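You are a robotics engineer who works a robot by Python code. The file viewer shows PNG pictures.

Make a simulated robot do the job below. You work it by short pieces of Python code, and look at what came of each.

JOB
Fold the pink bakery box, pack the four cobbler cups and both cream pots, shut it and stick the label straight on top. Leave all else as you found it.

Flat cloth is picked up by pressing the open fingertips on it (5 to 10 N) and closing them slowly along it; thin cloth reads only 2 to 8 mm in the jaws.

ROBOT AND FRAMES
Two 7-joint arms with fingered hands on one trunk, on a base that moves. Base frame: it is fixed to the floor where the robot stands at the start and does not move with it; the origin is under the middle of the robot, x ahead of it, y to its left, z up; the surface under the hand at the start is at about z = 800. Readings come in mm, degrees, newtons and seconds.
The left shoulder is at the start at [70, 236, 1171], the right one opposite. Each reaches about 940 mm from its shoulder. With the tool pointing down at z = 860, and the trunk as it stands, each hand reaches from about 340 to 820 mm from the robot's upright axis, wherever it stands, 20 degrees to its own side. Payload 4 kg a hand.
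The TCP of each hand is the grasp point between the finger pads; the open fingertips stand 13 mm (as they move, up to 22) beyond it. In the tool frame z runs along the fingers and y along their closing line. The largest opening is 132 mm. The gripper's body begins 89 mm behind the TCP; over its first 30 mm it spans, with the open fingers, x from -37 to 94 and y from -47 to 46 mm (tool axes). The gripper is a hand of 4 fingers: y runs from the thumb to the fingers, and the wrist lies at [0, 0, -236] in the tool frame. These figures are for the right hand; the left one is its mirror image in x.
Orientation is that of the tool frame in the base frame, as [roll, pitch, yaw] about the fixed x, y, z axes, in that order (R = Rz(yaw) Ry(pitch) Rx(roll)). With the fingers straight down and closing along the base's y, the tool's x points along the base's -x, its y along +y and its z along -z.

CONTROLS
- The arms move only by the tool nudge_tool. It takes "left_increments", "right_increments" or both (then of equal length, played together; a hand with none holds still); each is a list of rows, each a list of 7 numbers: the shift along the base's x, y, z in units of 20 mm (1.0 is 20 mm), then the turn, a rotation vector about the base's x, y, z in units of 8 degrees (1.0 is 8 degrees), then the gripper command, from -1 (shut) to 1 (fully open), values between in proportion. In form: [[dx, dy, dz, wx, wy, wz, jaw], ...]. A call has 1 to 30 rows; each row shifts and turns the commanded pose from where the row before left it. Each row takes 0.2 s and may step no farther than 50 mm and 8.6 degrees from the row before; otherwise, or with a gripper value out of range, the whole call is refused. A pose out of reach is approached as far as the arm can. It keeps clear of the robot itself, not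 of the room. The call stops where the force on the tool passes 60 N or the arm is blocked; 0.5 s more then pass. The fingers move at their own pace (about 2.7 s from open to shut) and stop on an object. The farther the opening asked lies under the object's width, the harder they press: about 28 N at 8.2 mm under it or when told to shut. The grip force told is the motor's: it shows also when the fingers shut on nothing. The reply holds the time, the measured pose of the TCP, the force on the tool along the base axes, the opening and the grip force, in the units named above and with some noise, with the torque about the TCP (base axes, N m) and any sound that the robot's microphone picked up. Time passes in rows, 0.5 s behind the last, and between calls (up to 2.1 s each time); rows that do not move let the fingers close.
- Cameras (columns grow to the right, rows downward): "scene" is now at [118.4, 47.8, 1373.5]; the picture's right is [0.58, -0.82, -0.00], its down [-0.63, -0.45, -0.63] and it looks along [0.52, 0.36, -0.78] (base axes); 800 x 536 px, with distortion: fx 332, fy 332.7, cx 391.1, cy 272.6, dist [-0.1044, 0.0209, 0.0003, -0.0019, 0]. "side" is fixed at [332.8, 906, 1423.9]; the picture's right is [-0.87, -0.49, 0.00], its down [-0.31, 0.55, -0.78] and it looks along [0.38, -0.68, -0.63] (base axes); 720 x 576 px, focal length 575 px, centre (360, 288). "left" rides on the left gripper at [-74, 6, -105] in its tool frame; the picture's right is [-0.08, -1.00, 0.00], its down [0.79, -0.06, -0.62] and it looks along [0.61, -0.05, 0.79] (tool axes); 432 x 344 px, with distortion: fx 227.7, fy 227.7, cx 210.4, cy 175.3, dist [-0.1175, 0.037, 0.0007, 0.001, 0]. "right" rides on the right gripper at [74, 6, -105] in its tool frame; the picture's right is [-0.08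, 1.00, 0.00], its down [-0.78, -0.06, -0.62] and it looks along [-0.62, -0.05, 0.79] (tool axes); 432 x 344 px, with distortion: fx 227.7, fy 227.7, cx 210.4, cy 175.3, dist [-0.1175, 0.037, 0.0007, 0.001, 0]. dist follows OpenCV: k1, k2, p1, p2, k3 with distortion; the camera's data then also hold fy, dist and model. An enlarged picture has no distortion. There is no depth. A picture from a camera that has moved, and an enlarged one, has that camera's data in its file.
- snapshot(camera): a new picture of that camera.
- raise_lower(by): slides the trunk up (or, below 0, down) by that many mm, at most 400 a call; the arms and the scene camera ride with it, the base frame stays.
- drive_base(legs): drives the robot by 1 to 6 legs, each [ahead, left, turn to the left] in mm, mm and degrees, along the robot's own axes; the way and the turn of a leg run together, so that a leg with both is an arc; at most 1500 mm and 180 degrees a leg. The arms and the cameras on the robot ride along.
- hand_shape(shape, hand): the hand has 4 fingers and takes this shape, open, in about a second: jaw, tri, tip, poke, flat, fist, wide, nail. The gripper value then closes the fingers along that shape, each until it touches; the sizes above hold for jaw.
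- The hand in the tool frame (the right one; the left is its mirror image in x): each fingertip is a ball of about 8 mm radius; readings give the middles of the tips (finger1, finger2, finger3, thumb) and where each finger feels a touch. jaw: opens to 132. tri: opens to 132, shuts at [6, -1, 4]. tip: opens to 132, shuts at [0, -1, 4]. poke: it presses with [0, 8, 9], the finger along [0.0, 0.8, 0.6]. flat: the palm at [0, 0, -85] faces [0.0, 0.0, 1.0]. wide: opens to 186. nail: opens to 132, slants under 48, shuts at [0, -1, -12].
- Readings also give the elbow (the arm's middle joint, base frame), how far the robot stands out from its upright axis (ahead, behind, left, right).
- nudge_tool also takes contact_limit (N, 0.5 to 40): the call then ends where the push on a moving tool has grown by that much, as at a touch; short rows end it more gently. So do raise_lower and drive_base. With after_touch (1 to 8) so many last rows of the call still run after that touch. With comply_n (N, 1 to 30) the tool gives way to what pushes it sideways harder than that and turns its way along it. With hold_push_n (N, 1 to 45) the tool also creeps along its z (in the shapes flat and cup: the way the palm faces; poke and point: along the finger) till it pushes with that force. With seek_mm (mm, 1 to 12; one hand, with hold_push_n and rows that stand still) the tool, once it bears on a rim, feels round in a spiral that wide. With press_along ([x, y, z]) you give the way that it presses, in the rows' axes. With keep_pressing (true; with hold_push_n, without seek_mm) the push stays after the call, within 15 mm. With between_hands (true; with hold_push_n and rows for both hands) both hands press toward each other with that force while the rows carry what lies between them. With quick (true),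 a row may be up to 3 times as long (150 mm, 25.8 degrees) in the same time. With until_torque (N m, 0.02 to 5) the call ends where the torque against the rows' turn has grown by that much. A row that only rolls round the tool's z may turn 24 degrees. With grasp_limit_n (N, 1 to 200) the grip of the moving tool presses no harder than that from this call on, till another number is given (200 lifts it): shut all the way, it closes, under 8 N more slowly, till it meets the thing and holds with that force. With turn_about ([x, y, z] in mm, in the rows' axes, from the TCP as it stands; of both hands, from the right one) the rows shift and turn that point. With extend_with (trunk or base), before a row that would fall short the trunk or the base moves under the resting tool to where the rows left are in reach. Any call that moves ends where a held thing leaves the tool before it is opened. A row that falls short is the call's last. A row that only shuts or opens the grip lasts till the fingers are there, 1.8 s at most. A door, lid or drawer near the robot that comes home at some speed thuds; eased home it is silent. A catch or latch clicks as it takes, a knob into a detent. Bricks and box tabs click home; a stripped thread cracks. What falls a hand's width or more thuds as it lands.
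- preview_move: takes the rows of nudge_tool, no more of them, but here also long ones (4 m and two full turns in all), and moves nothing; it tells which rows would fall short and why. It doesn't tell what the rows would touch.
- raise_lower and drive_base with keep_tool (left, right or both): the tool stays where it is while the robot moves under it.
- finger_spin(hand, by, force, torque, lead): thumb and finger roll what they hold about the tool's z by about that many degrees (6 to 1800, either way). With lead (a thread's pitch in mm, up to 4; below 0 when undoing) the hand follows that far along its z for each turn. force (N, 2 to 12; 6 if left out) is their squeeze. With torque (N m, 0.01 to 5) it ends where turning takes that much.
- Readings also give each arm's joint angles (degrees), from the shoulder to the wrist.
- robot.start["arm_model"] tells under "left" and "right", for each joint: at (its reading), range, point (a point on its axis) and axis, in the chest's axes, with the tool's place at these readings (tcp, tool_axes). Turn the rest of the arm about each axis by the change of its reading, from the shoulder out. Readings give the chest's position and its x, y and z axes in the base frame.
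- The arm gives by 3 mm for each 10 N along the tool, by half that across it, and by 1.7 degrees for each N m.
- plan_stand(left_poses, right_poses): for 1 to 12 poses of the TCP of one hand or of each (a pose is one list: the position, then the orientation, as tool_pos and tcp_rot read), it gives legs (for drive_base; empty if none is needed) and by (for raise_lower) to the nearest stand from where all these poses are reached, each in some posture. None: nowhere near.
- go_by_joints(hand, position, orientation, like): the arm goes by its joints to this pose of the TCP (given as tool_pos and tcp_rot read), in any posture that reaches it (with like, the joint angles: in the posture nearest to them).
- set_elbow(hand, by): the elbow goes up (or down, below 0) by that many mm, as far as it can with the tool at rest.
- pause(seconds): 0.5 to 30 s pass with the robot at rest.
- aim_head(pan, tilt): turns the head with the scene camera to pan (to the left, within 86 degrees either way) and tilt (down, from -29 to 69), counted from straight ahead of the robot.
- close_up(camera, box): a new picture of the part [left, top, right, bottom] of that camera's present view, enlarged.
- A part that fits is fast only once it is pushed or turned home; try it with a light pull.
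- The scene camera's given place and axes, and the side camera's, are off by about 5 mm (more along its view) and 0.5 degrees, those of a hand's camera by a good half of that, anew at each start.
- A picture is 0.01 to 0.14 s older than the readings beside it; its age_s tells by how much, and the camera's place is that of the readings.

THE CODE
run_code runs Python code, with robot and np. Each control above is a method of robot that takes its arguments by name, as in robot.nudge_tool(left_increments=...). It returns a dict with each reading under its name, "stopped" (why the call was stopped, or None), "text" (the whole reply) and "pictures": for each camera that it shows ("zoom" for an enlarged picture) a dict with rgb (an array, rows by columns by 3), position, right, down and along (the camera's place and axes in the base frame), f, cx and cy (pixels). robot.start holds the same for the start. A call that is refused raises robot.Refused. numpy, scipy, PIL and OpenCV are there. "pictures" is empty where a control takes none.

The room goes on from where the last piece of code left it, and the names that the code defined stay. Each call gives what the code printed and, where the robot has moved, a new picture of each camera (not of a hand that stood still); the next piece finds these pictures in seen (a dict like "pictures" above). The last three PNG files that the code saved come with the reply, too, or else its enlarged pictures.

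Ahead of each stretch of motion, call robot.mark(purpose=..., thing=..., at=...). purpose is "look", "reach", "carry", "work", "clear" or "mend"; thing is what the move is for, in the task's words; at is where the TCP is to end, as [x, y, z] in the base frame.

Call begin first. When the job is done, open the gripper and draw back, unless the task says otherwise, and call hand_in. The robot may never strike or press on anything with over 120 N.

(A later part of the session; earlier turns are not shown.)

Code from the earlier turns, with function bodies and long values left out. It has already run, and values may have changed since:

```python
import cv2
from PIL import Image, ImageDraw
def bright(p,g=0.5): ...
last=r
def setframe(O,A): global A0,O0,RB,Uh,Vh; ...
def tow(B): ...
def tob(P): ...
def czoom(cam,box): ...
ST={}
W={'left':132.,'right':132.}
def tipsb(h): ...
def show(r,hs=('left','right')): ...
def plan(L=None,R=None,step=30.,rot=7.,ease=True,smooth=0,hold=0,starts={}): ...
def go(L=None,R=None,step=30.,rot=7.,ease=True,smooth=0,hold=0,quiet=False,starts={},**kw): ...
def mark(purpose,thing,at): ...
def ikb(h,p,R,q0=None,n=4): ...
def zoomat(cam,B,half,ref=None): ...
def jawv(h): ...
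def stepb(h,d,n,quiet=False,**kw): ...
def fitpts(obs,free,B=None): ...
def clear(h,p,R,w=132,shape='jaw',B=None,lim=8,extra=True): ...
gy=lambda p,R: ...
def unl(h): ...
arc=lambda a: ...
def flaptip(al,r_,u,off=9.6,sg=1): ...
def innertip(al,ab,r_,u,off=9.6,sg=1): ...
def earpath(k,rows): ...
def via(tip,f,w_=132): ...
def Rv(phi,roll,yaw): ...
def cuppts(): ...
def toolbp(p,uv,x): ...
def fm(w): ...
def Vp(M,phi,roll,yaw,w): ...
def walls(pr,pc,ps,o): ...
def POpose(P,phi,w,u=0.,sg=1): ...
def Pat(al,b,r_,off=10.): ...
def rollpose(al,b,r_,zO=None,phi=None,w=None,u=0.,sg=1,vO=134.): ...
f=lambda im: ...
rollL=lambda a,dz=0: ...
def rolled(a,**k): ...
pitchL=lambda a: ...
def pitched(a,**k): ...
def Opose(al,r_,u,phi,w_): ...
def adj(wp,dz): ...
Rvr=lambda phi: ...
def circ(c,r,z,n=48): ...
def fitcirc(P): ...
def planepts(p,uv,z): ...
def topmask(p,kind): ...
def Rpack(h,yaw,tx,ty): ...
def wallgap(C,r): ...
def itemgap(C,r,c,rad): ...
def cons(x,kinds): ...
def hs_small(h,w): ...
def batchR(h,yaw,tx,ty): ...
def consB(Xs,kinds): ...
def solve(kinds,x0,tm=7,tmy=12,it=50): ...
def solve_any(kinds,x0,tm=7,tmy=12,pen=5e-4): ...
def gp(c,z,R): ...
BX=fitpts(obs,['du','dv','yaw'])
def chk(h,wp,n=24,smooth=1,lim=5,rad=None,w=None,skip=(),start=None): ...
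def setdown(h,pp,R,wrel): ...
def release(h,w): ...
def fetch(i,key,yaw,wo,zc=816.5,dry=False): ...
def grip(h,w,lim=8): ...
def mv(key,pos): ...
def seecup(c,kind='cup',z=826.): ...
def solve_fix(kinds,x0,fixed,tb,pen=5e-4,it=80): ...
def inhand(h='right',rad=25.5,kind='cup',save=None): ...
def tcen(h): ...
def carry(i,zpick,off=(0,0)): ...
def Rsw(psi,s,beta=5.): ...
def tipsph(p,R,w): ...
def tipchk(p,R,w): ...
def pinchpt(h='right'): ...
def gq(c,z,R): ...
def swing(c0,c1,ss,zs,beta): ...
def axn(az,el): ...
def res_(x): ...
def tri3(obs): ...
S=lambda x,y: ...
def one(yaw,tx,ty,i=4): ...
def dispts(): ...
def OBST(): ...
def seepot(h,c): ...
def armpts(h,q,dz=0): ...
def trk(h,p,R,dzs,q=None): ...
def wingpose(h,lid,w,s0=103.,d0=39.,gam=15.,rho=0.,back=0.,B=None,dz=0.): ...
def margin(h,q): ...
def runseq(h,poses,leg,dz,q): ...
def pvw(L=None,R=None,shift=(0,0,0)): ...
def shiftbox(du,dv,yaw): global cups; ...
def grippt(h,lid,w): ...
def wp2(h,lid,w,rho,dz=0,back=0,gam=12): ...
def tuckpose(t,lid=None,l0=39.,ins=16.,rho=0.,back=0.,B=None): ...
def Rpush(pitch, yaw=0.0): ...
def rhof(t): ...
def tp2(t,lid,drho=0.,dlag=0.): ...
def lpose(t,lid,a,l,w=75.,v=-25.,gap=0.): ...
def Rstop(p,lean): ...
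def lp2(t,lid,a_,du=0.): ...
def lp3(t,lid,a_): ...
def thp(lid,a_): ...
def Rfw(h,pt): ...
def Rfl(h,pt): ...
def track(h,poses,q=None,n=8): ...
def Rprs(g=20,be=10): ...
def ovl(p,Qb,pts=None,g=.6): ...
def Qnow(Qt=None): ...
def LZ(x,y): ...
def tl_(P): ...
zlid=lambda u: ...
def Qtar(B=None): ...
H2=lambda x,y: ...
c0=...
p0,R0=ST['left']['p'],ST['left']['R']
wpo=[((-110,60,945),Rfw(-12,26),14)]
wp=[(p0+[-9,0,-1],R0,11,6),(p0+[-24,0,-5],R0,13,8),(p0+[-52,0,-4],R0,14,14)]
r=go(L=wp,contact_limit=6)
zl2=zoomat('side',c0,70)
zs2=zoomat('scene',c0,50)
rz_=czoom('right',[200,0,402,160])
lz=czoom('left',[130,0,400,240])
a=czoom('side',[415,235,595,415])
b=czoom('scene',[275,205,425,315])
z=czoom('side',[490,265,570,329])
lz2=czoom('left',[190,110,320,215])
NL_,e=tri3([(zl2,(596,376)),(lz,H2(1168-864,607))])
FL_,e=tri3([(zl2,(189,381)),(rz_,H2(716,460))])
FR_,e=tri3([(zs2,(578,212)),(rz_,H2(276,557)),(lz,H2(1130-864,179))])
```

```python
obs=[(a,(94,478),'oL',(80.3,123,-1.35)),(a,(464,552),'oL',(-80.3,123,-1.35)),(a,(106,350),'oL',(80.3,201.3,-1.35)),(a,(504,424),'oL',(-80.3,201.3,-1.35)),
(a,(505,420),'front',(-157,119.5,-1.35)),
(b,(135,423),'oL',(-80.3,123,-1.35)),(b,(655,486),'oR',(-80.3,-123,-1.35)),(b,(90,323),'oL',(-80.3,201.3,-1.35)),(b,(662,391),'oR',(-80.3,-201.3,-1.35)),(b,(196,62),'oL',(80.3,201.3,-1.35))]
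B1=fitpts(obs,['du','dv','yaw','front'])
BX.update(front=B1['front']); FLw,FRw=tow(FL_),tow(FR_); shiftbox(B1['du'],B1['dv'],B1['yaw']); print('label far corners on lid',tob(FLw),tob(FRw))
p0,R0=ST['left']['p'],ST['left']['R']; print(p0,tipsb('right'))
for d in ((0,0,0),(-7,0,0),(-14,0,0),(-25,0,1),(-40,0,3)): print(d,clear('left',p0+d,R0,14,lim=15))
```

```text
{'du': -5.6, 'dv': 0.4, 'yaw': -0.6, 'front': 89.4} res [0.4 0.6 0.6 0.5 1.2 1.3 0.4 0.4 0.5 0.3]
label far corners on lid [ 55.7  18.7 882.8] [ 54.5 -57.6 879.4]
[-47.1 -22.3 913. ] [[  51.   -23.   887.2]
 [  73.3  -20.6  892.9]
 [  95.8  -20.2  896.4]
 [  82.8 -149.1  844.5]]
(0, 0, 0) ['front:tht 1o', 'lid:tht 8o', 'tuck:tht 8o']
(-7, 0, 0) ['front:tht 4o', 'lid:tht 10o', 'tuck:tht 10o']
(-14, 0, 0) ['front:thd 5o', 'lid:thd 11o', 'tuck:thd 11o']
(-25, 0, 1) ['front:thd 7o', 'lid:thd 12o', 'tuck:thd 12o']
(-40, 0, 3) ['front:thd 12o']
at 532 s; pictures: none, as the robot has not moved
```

```python
mark('work','label, holding it and the box down',ST['right']['p']+[0,0,-3])
dn=[float(x) for x in RB@np.array([0,0,-1.])]
r=robot.nudge_tool(right_increments=[[0,0,0,0,0,0,jawv('right')]]*5,hold_push_n=9,press_along=dn,keep_pressing=True); show(r)
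zl2=zoomat('side',c0,70); Image.fromarray(ovl(zl2,Qtar(),g=.8)).save('a.png')
```

```text
left: p[-45.7 -20.9 914.1] z[ 93.   1. -37.] y[37. -4. 93.] F[0.1 1.2 0.6] T[-10.   2. -10.] w12.7 gf0.0 q[ 13.  31. -66. 127.  70. -49.  -7.]
    tips [[-35.6, -45.2, 924.1], [-36.4, -22.0, 925.1], [-35.3, 1.9, 927.0], [-47.6, -20.3, 897.6]]
right: p[ 78.5 -88.6 869.9] z[ 15.  37. -92.] y[-7. 93. 36.] F[-1.5 -3.4  7.1] T[542. 140. 130.] w121.1 gf0.1 q[ 101.    7. -127.   72.  -34.   17.   76.]
    tips [[51.8, -23.6, 885.9], [74.5, -23.8, 890.0], [97.0, -23.4, 893.5], [84.1, -151.9, 840.5]]
  t 533.0 stopped: None ['left_mean force: [-0.1, 0.85, 0.08]', 'left_touch: [-, -, -, [-0.2, -7.1, 5.6]]', 'right_mean force: [-0.63, -1.61, 5.59]', 'right_still pressing with: 9', 'right_touch: [[24.0, 66.4, 9.9], -, -, -]', "right joints allow a turn about the tool's z of: [140.0, -260.0]"]
at 533 s; pictures: scene, right, side, a.png
```

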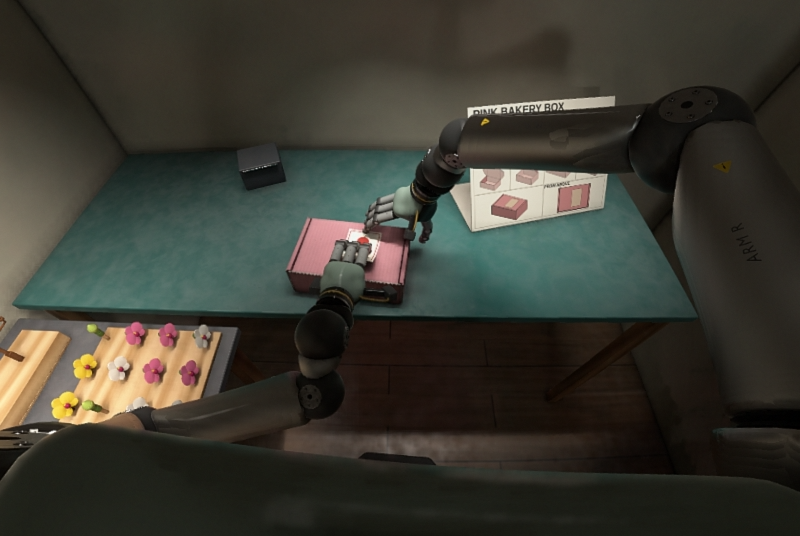

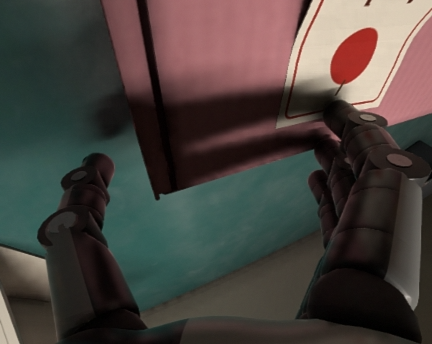

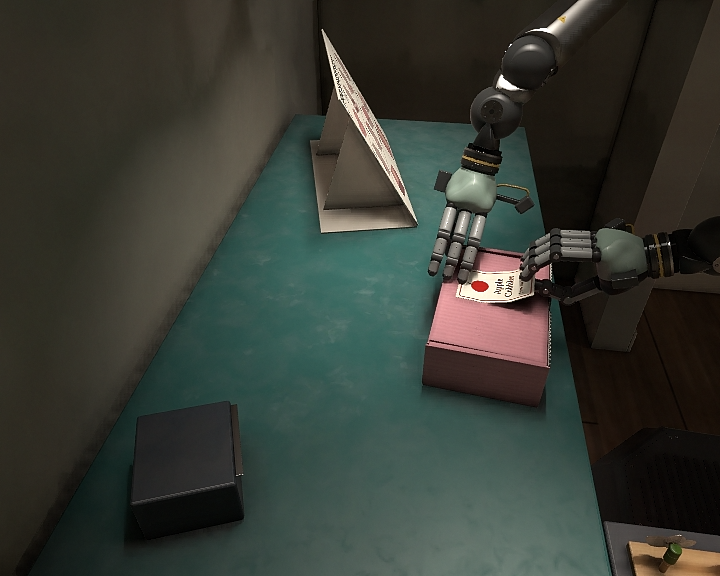

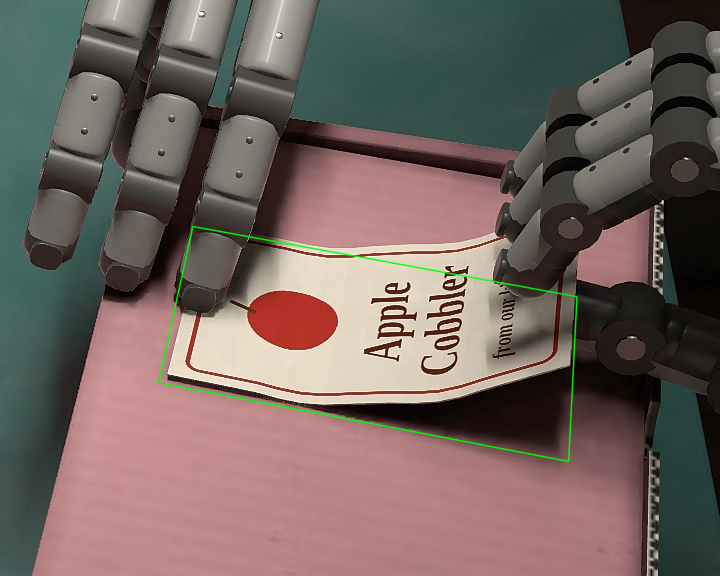

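```python
mark('clear','label, sliding the thumb off its sticky end',ST['left']['p']+[-16,0,0])
r=stepb('left',(-15,0,-0.5),10,contact_limit=8); show(r,['right'])
zl2=zoomat('side',c0,70); zs2=zoomat('scene',c0,50); lz=czoom('left',[130,0,400,240])
Image.fromarray(ovl(zl2,Qtar(),g=.8)).save('a.png'); Image.fromarray(ovl(zs2,Qtar(),g=.8)).save('b.png'); Image.fromarray(bright(lz,.6)).resize((864,686)).save('c.png')
```

```text
left: p[-62.7 -22.2 913.2] z[ 93.   1. -37.] y[37. -4. 93.] F[0.5 1.  0.2] T[ -2. -10. -10.] w13.2 gf0.1 q[  8.  29. -64. 130.  71. -47. -11.]
    tips [[-52.2, -45.4, 924.3], [-53.5, -23.3, 924.2], [-52.9, 0.2, 925.9], [-64.8, -21.3, 896.4]]
  t 536.0 stopped: None ['left_touch: [-, -, -, [-3.6, -18.9, 13.3]]', 'right_still pressing with: 9', 'right_touch: [[23.8, 66.8, 9.8], -, -, -]', "left joints allow a turn about the tool's z of: [160.0, -190.0]"]
right: p[ 78.6 -88.5 869.6] z[ 15.  38. -91.] y[-7. 93. 37.] F[-1.3 -2.6  9.8] T[620. 202. 190.] w121.7 gf0.1 q[ 100.    7. -127.   72.  -34.   17.   76.]
    tips [[51.5, -23.2, 886.4], [74.6, -23.8, 890.0], [97.2, -23.4, 893.5], [84.3, -151.7, 839.8]]
  t 536.0 stopped: None ['left_touch: [-, -, -, [-3.6, -18.9, 13.3]]', 'right_still pressing with: 9', 'right_touch: [[23.8, 66.8, 9.8], -, -, -]', "left joints allow a turn about the tool's z of: [160.0, -190.0]"]
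at 536 s; pictures: scene, left, side, a.png, b.png, c.png
```

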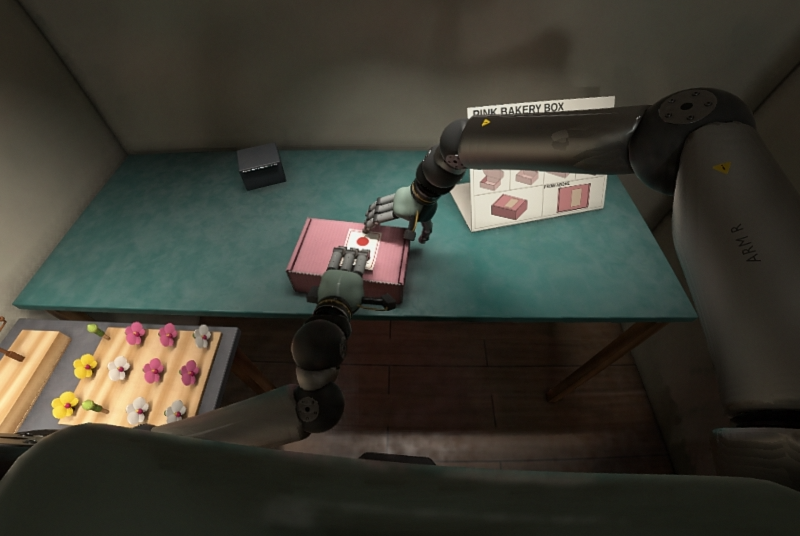

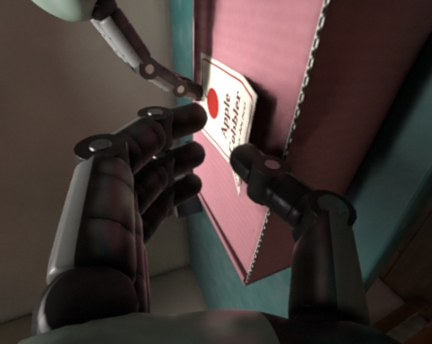

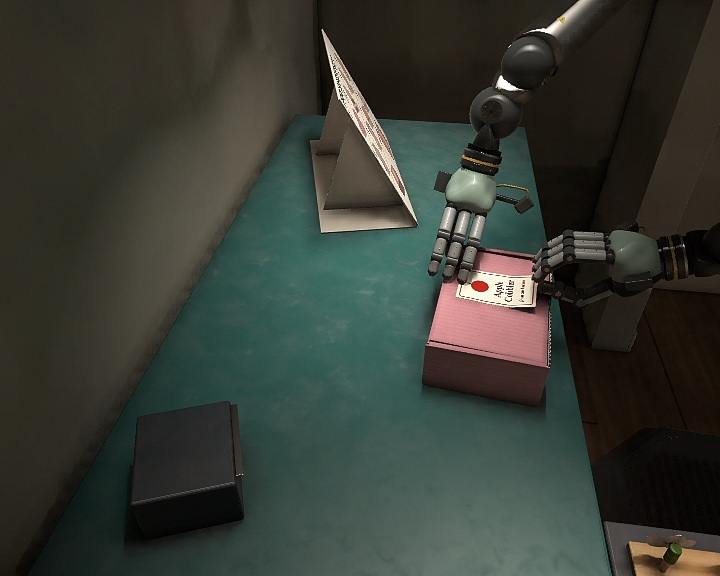

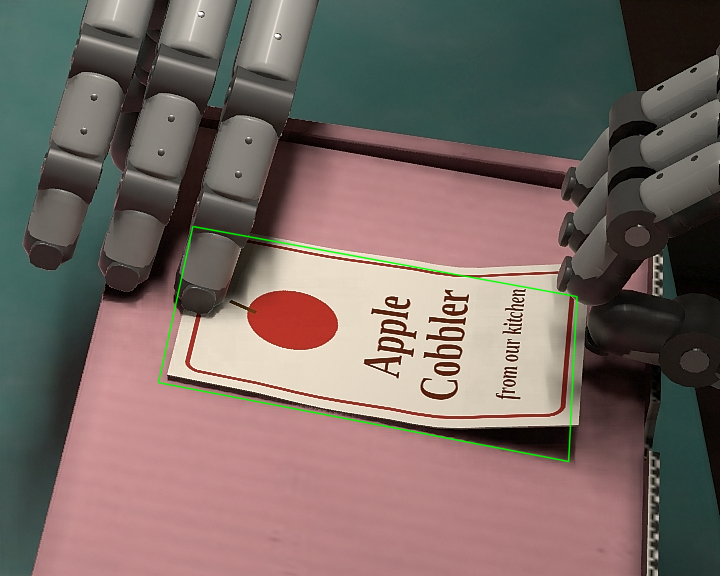

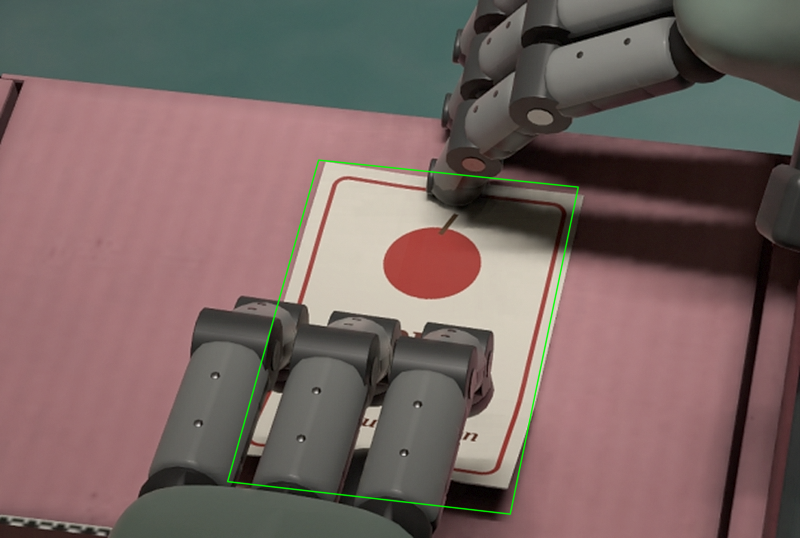

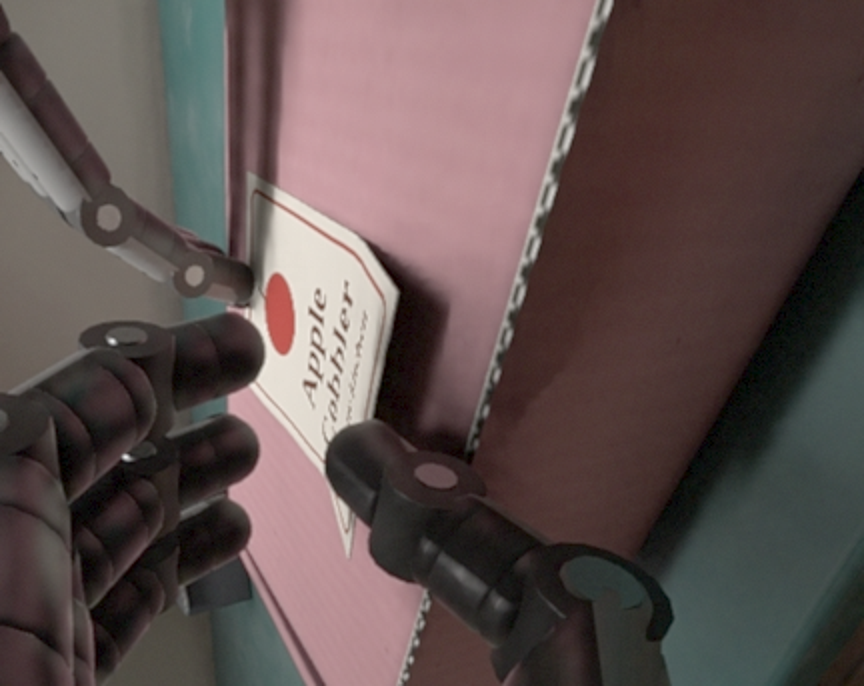

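```python
mark('clear','label, sliding the thumb off its sticky end',ST['left']['p']+[-22,0,0])
r=robot.nudge_tool(left_increments=[[*map(float,RB@np.array(d)/20),0,0,0,jawv('left')] for d in [(-2,0,0)]*3+[(-4,0,.5),(-6,0,1),(-6,0,2)]],contact_limit=8); show(r)
zl2=zoomat('side',c0,70); zs2=zoomat('scene',c0,50); lz=czoom('left',[160,40,360,200]); rz_=czoom('right',[230,0,432,160])
Image.fromarray(ovl(zl2,Qtar(),g=.8)).save('a.png'); Image.fromarray(ovl(zs2,Qtar(),g=.8)).save('b.png'); Image.fromarray(np.hstack([bright(rz_,.6),bright(lz,.6)])).resize((1728,686)).save('c.png')
```

```text
left: p[-85.5 -22.4 916.3] z[ 93.   1. -37.] y[37. -4. 93.] F[0.1 0.3 0.3] T[  5.  19. -30.] w13.2 gf0.1 q[  1.  27. -59. 133.  70. -43. -17.]
    tips [[-75.0, -45.5, 927.4], [-76.2, -23.5, 927.3], [-75.6, 0.1, 929.0], [-87.5, -21.4, 899.5]]
right: p[ 78.8 -89.  869. ] z[ 15.  38. -91.] y[-7. 93. 37.] F[-0.9 -2.7  9.5] T[635. 260. 120.] w121.4 gf0.1 q[ 100.    7. -127.   72.  -34.   17.   76.]
    tips [[51.9, -23.5, 885.8], [75.0, -24.2, 889.4], [97.6, -24.0, 892.9], [84.2, -152.2, 839.2]]
  t 537.8 stopped: None ['right_still pressing with: 9', 'right_touch: [[23.9, 67.1, 10.5], -, -, -]', "left joints allow a turn about the tool's z of: [160.0, -200.0]"]
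at 538 s; pictures: scene, left, side, a.png, b.png, c.png
```

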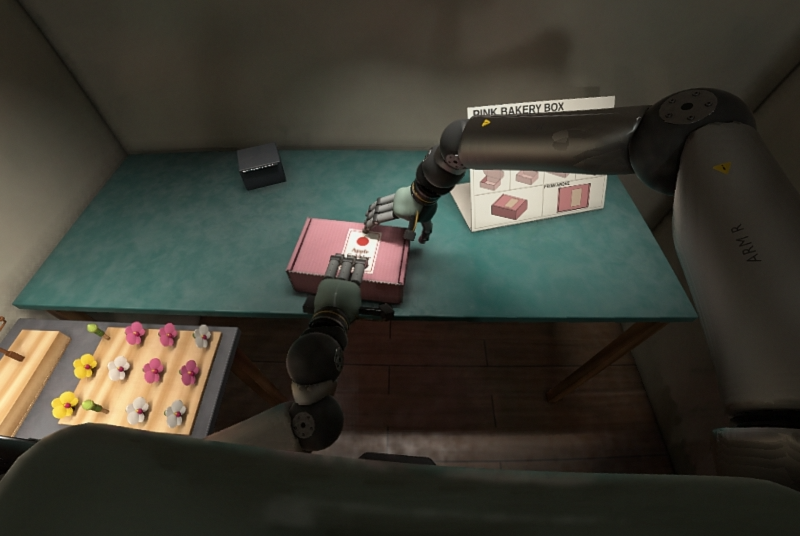

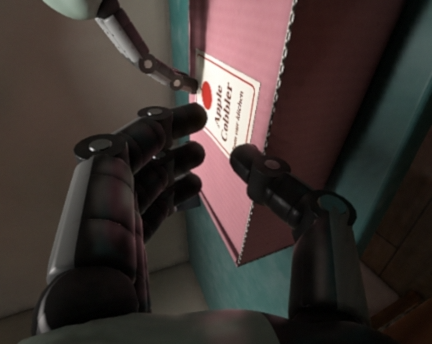

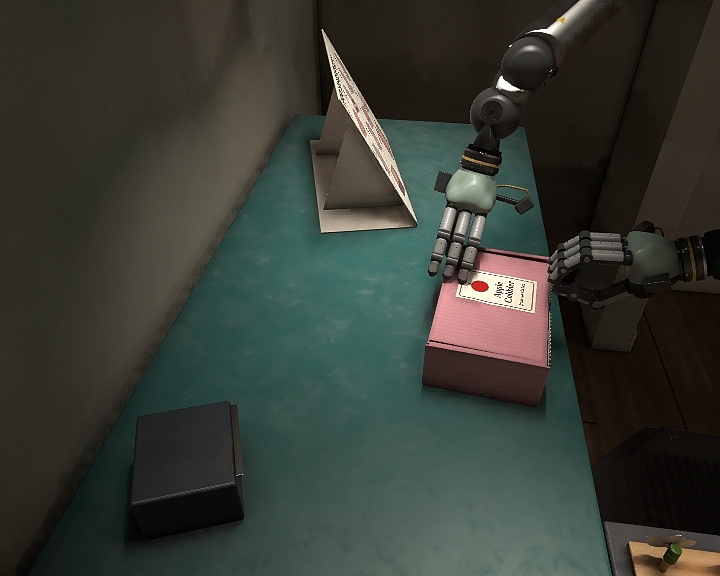

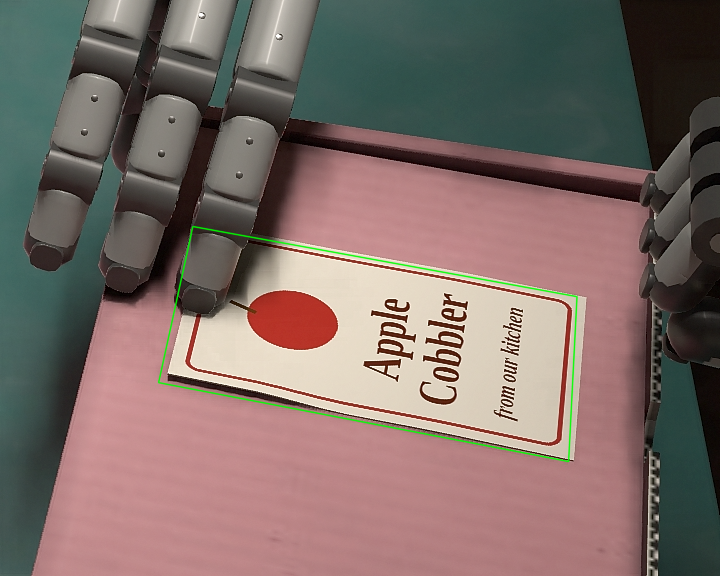

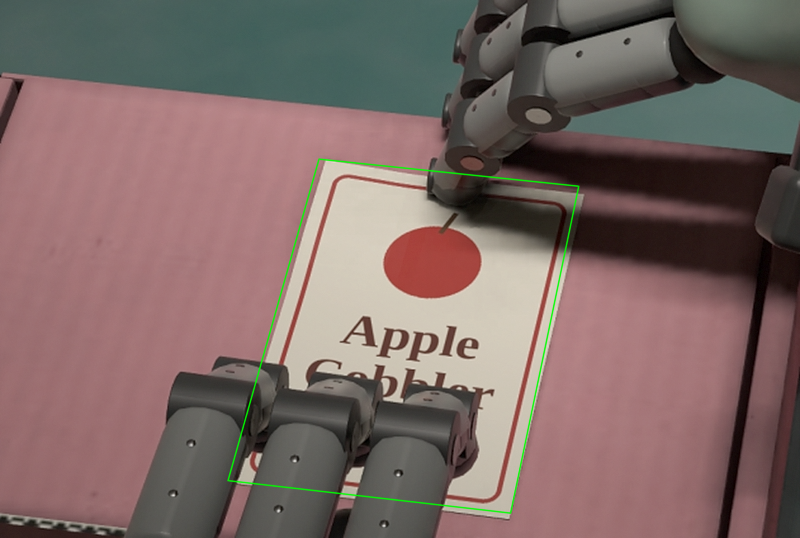

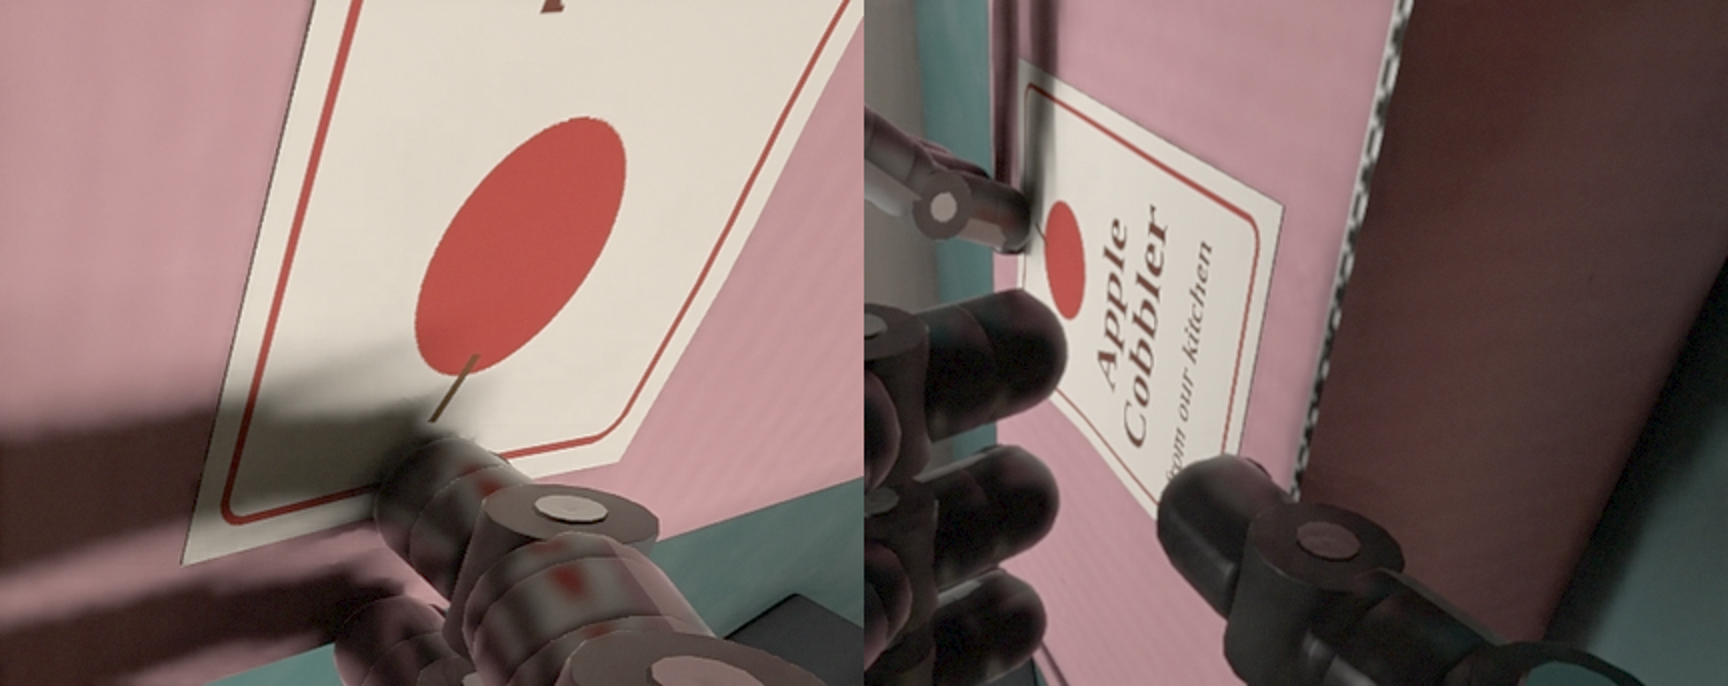

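```python
Rd=Rfw(0,72); tipL=np.array([0,74,4.5])
def dab(u,h,v=-20.): return np.array([u,v,zlid(u)+8.3+h])-Rd@tipL
print(dab(44,0),clear('left',dab(44,0),Rd,132,lim=20)); print(dab(-47,0),clear('left',dab(-47,0),Rd,132,lim=20))
p0,R0=ST['left']['p'],ST['left']['R']
wpL=[((-92,-20,945),Rfw(0,42),60),((-55,-20,925),Rfw(0,66),125),(dab(42,12),Rd,132)]
chk('left',wpL,n=16,lim=8)
seq=[w[:2] for w in wpL]+[(dab(42,0),Rd),(dab(-47,0),Rd)]
track('left',seq); r=pvw(L=seq)
```

```text
[-27.8 -20.  868.5] ['front:thd 9o', 'lid:f-23d -0o', 'tuck:thd 12o', 'cup3:thd 28']
[-118.8  -20.   865.6] ['lid:f-23d -0o', 'tuck:f-23d 20i']
   [-92 -20 945] 13.0 [ -6. -23. -28. 138.  84. -57. -87.]
   [-55 -20 925] 76.9 [  3. -23. -19. 124.  84. -64. -85.]
   [-30. -20. 880.] 76.5 [ 10. -23. -13. 111.  84. -67. -84.]
   [-30. -20. 868.] 71.6 [ 10. -23. -13. 109.  84. -68. -83.]
   [-119.  -20.  866.] 72.0 [ -9. -23. -21. 128.  84. -62. -86.]
left hand would fall short: row 1, 2, 3, 4, 5 (row 1: the arm would meet the robot's body; short by 9.0 mm and 6.0 degrees; another posture of the arm reaches the last pose; with extend_with the robot looks for a place from which the rows are in reach)
at 538 s; pictures: scene, side
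```

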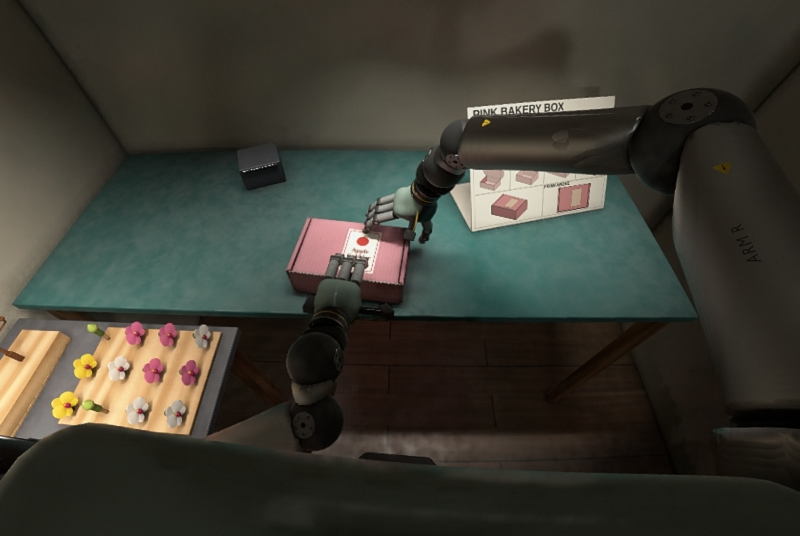

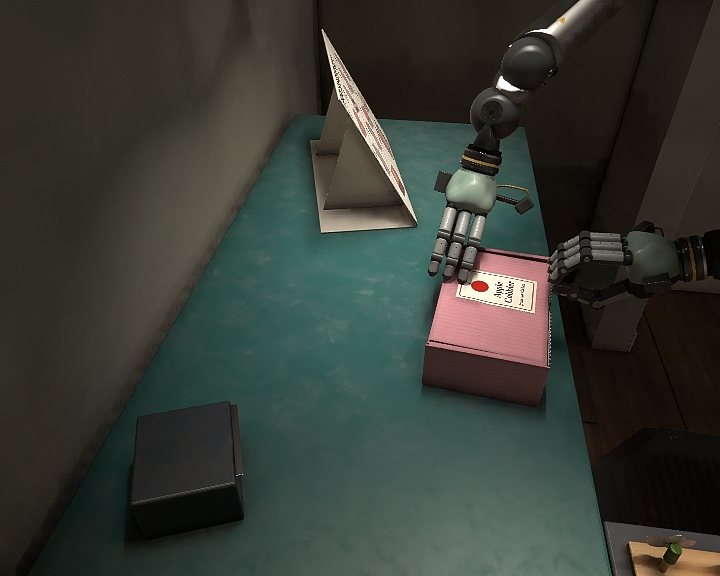

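```python
Rq=Rprs(16,1.9); tipM=np.array([0,74,4.3]); zs_=lambda u: zlid(u)+.6
def dabR(u,v,h): return np.array([u,v,zs_(u)+8+h])-Rq@tipM
for u,v in ((25,3),(-28,3),(-12,-20),(-28,-43),(25,-43)): print(u,v,dabR(u,v,0),clear('right',dabR(u,v,-3),Rq,132,lim=14,extra=False),ikb('right',dabR(u,v,0),Rq,ST['right']['q'],1)[1].round())
wpL=[((-92,20,945),Rfw(0,22),25),((-80,260,1000),Rfw(-5,22),90)]
chk('left',wpL,n=16,lim=10)
pR0,RR0=unl('right'); print(pR0,ST['right']['p'])
wpR=[(pR0+[0,0,17],RR0,126,8),(dabR(25,3,9),Rq,132,10)]
chk('right',wpR,n=10,lim=5,start=(pR0,RR0))
out,fin=plan(L=wpL,R=wpR,smooth=1,starts={'right':(pR0,RR0)}); print(len(out['left_increments']),robot.preview_move(**out)['text'].split('\n')[0])
```

```text
25 3 [ 25.5 -69.3 870.5] ['lid:f+23d -3o', 'eBR:tht 10o', 'oR:tht 7o', 'sR:tht 7o'] [  92.    5. -108.   67.  -59.   13.   69.]
-28 3 [-27.5 -69.3 868.8] ['lid:f+23d -3o', 'eFR:tht 9o', 'oR:tht 7o', 'sR:tht 7o', 'iR:tht 14i'] [  93.    9. -107.   82.  -58.    7.   78.]
-12 -20 [-11.5 -92.3 869.3] ['lid:f+23d -3o'] [  94.   11. -109.   81.  -57.    9.   75.]
-28 -43 [ -27.5 -115.3  868.8] ['lid:f+23d -3o'] [  94.   16. -107.   88.  -58.    6.   76.]
25 -43 [  25.5 -115.3  870.5] ['lid:f+23d -3o'] [  95.   11. -111.   74.  -56.   14.   70.]
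[ 79.2 -88.  866.2] [ 78.8 -89.  869. ]
(0, [79.0, -88.0, 866.0], ['back:f+0d -2i', 'lid:f+23d -6o'])
(1, [79.0, -88.0, 871.0], ['back:f+0d 3i', 'lid:f+23d -1o'])
11 every row is in reach
at 538 s; pictures: scene, side
```

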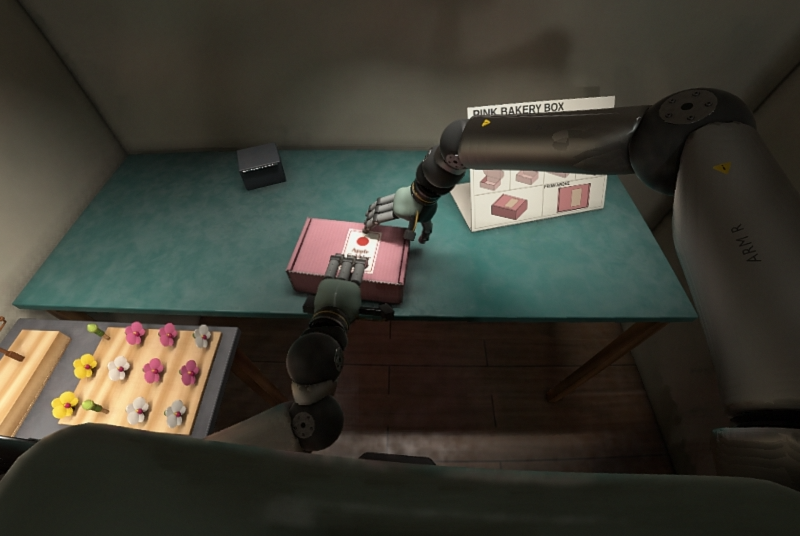

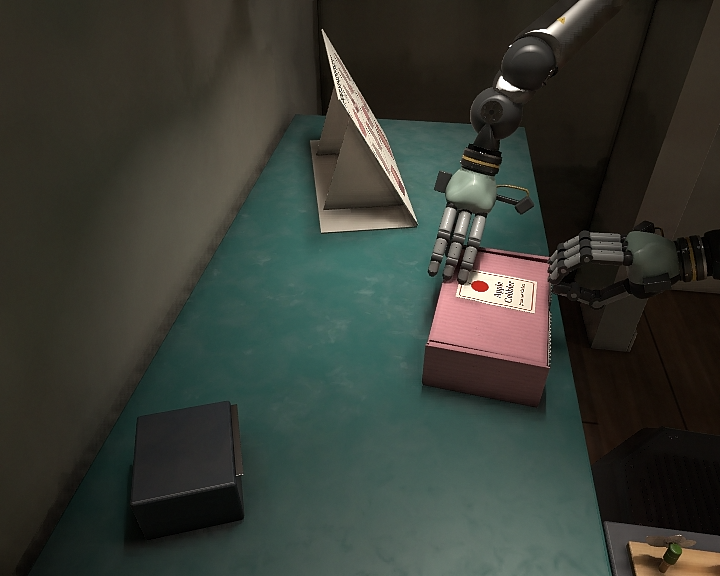

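```python
W['right']=132.
wpR=[(pR0+[0,0,17],RR0,132,8),(dabR(25,2,9),Rq,132,10)]
mark('reach','label, to press it down',wpR[-1][0])
r=go(L=wpL,R=wpR,smooth=1,starts={'right':(pR0,RR0)})
zl2=zoomat('side',c0,70); zs2=zoomat('scene',c0,50)
Image.fromarray(ovl(zl2,Qtar(),g=.8)).save('a.png'); Image.fromarray(ovl(zs2,Qtar(),g=.8)).save('b.png')
```

```text
left: p[-79.  261.9 999.3] z[ 92.  -8. -37.] y[37. -3. 93.] F[ 0.7 -0.4 -0.5] T[ 22.   5. -20.] w89.0 gf0.1 q[  5. 109. -52. 133.  30. -22.  83.]
    tips [[-56.7, 236.2, 1046.3], [-53.3, 260.3, 1045.9], [-52.1, 282.9, 1045.4], [-95.2, 262.7, 947.0]]
right: p[ 24.  -68.7 877.8] z[  3.  27. -96.] y[-1. 96. 27.] F[0.3 0.8 0.4] T[-5. 22. 20.] w132.1 gf0.3 q[ 103.    3. -124.   74.  -44.   22.   82.]
    tips [[0.6, 3.9, 891.8], [22.8, 3.8, 893.8], [45.6, 4.3, 893.6], [25.2, -140.8, 853.3]]
  t 541.2 stopped: None ["left joints allow a turn about the tool's z of: [260.0, -90.0]", "right joints allow a turn about the tool's z of: [110.0, -270.0]"]
at 541 s; pictures: scene, right, left, side, a.png, b.png
```

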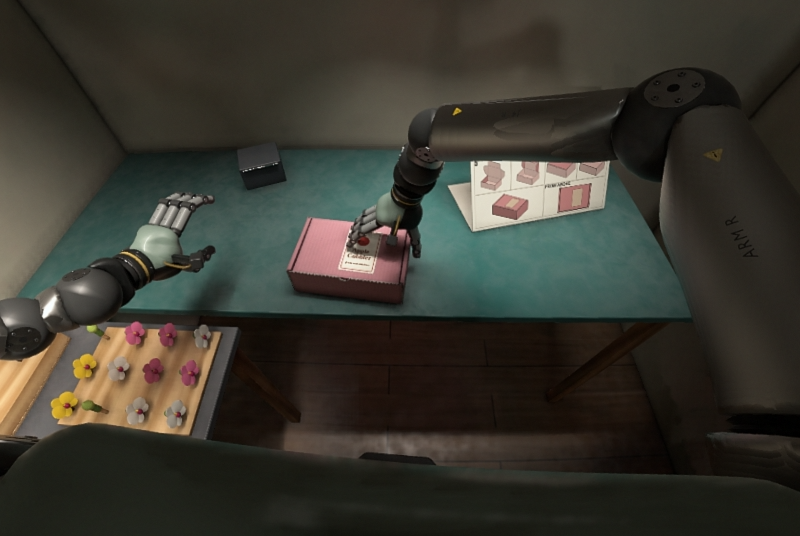

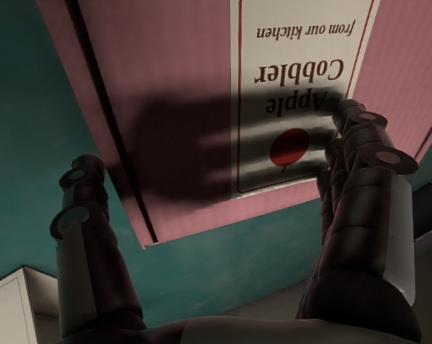

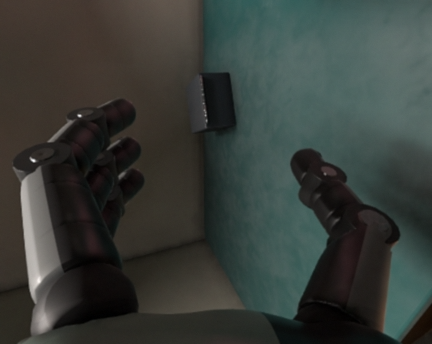

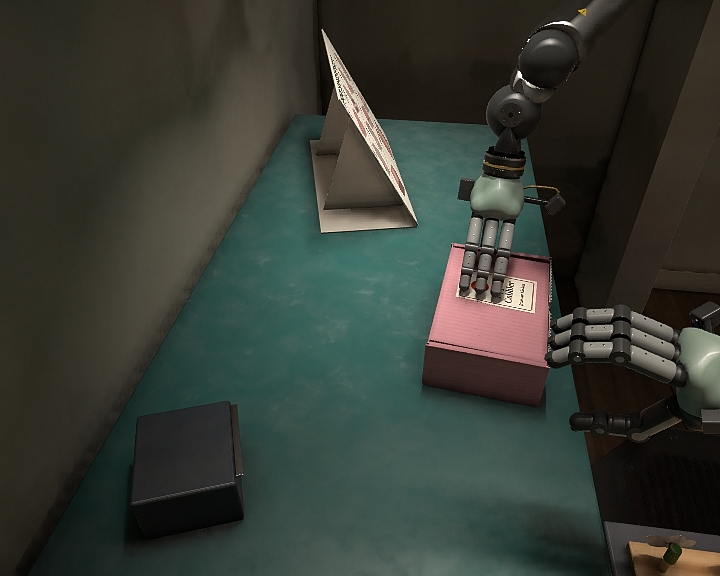

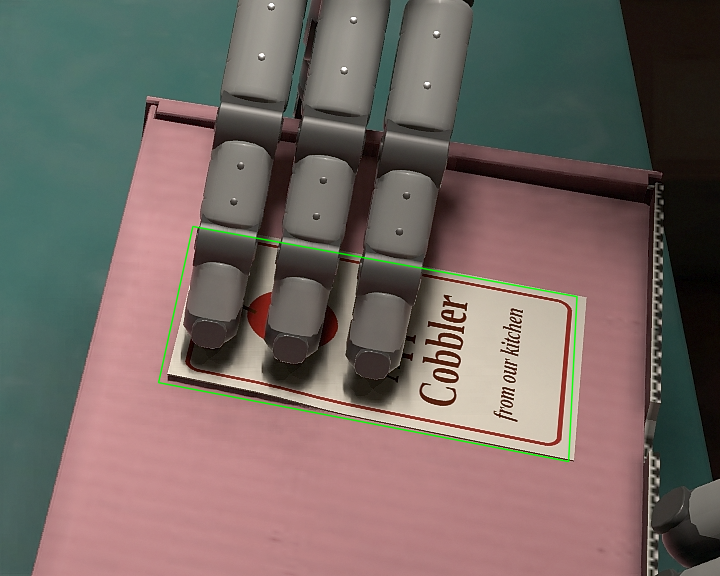

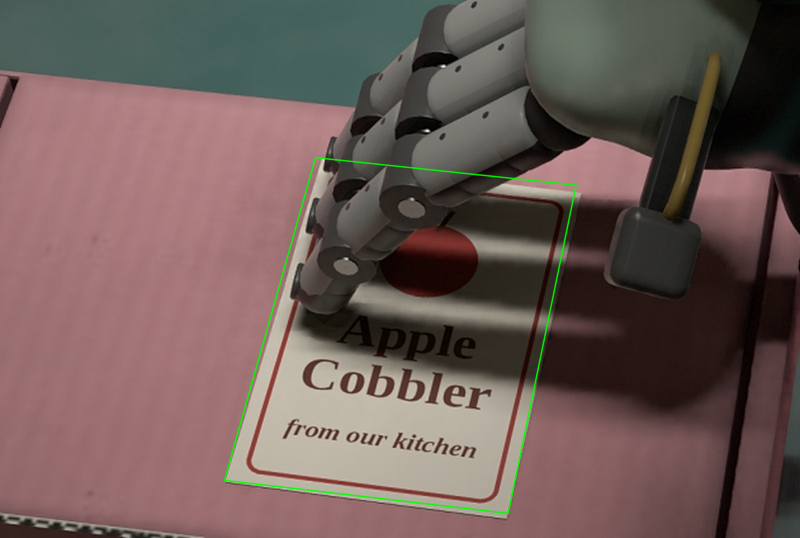

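```python
mark('work','label, pressing it down',dabR(25,2,-3))
r=robot.nudge_tool(right_increments=[[*map(float,RB@np.array(d)/20),0,0,0,1.0] for d in [(1.5,-.5,-4),(0,0,-3),(0,0,-2.5),(0,0,-2),(0,0,-1.8),(0,0,0),(0,0,0)]]); show(r,['right'])
zl2=zoomat('side',c0,70); Image.fromarray(bright(zl2,.8)).save('a.png')
```

```text
right: p[ 25.8 -68.  867.6] z[  3.  29. -96.] y[-2. 96. 29.] F[-1.1 -2.5  8. ] T[548. -37. 150.] w131.4 gf0.1 q[ 101.    3. -125.   73.  -41.   22.   82.]
    tips [[1.7, 5.0, 883.2], [25.4, 4.6, 884.3], [47.5, 5.2, 886.1], [27.2, -139.6, 841.8]]
  t 543.1 stopped: None ['left_mean force: [0.02, 0.12, -0.03]', 'right_mean force: [-0.77, -2.6, 7.36]', 'right_touch: [[23.0, 72.7, 11.2], [0.5, 73.4, 11.4], [-22.7, 73.1, 12.0], -]', "right joints allow a turn about the tool's z of: [120.0, -270.0]"]
at 543 s; pictures: scene, right, side, a.png
```

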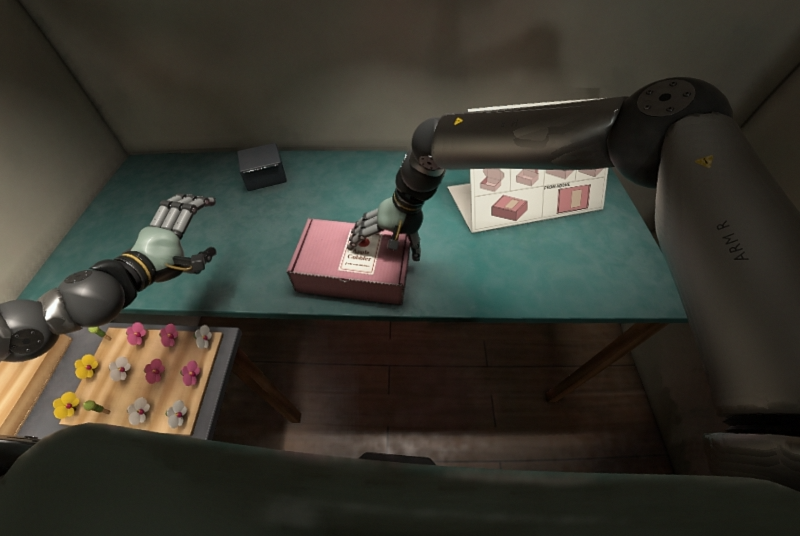

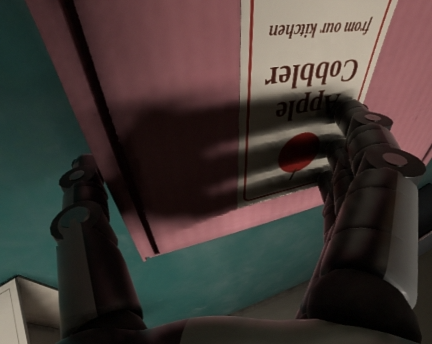

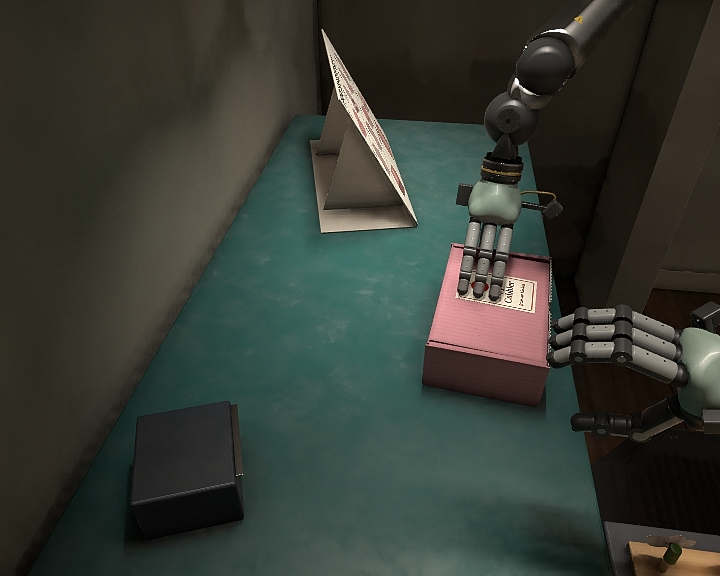

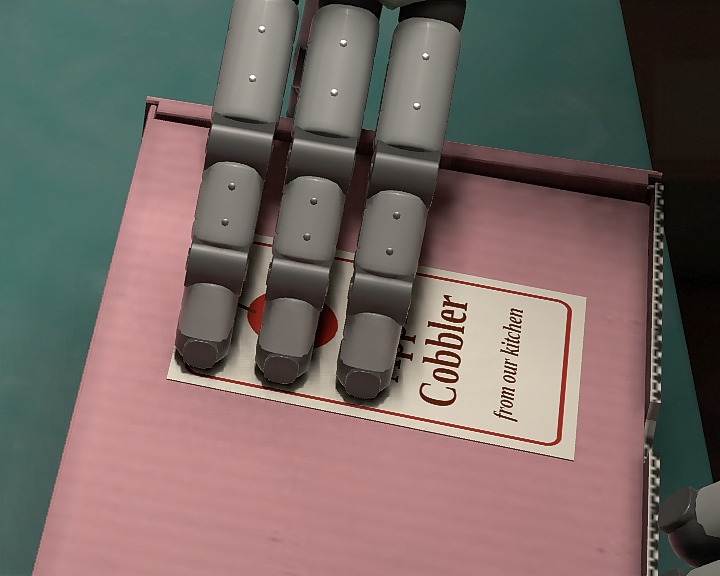

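```python
def hop(du,dv,extra=0.):
    dz=.042*du-extra; n=max(2,int(np.ceil(np.hypot(du,dv)/18)))
    ds=[(0,0,6),(0,0,6.5)]+[(du/n,dv/n,dz/n+(1.5 if i==0 else -1.5 if i==n-1 else 0)) for i in range(n)]+[(0,0,-4),(0,0,-3.5),(0,0,-3),(0,0,-2),(0,0,0),(0,0,0)]
    return [[*map(float,RB@np.array(d)/20),0,0,0,1.0] for d in ds]
mark('work','label, pressing it down',dabR(-28,2,-3))
r=robot.nudge_tool(right_increments=hop(-53,-1,.8)); show(r,['right'])
zl2=zoomat('side',c0,70); Image.fromarray(bright(zl2,.8)).save('a.png')
```

```text
right: p[-26.  -71.1 866.9] z[  3.  30. -95.] y[-1. 95. 30.] F[-0.9 -3.1  9.6] T[752.  -7. 100.] w132.0 gf0.0 q[ 102.    7. -122.   86.  -42.   13.   86.]
    tips [[-49.8, 1.9, 883.2], [-26.1, 1.5, 884.2], [-4.0, 1.9, 886.0], [-24.8, -142.4, 840.4]]
  t 545.8 stopped: None ['left_mean force: [0.39, -0.04, -0.01]', 'right_mean force: [-0.3, -3.19, 9.19]', 'right_touch: [[22.7, 73.2, 9.0], [0.3, 72.5, 9.8], [-22.9, 72.1, 10.2], -]', "right joints allow a turn about the tool's z of: [100.0, -270.0]"]
at 546 s; pictures: scene, right, side, a.png
```

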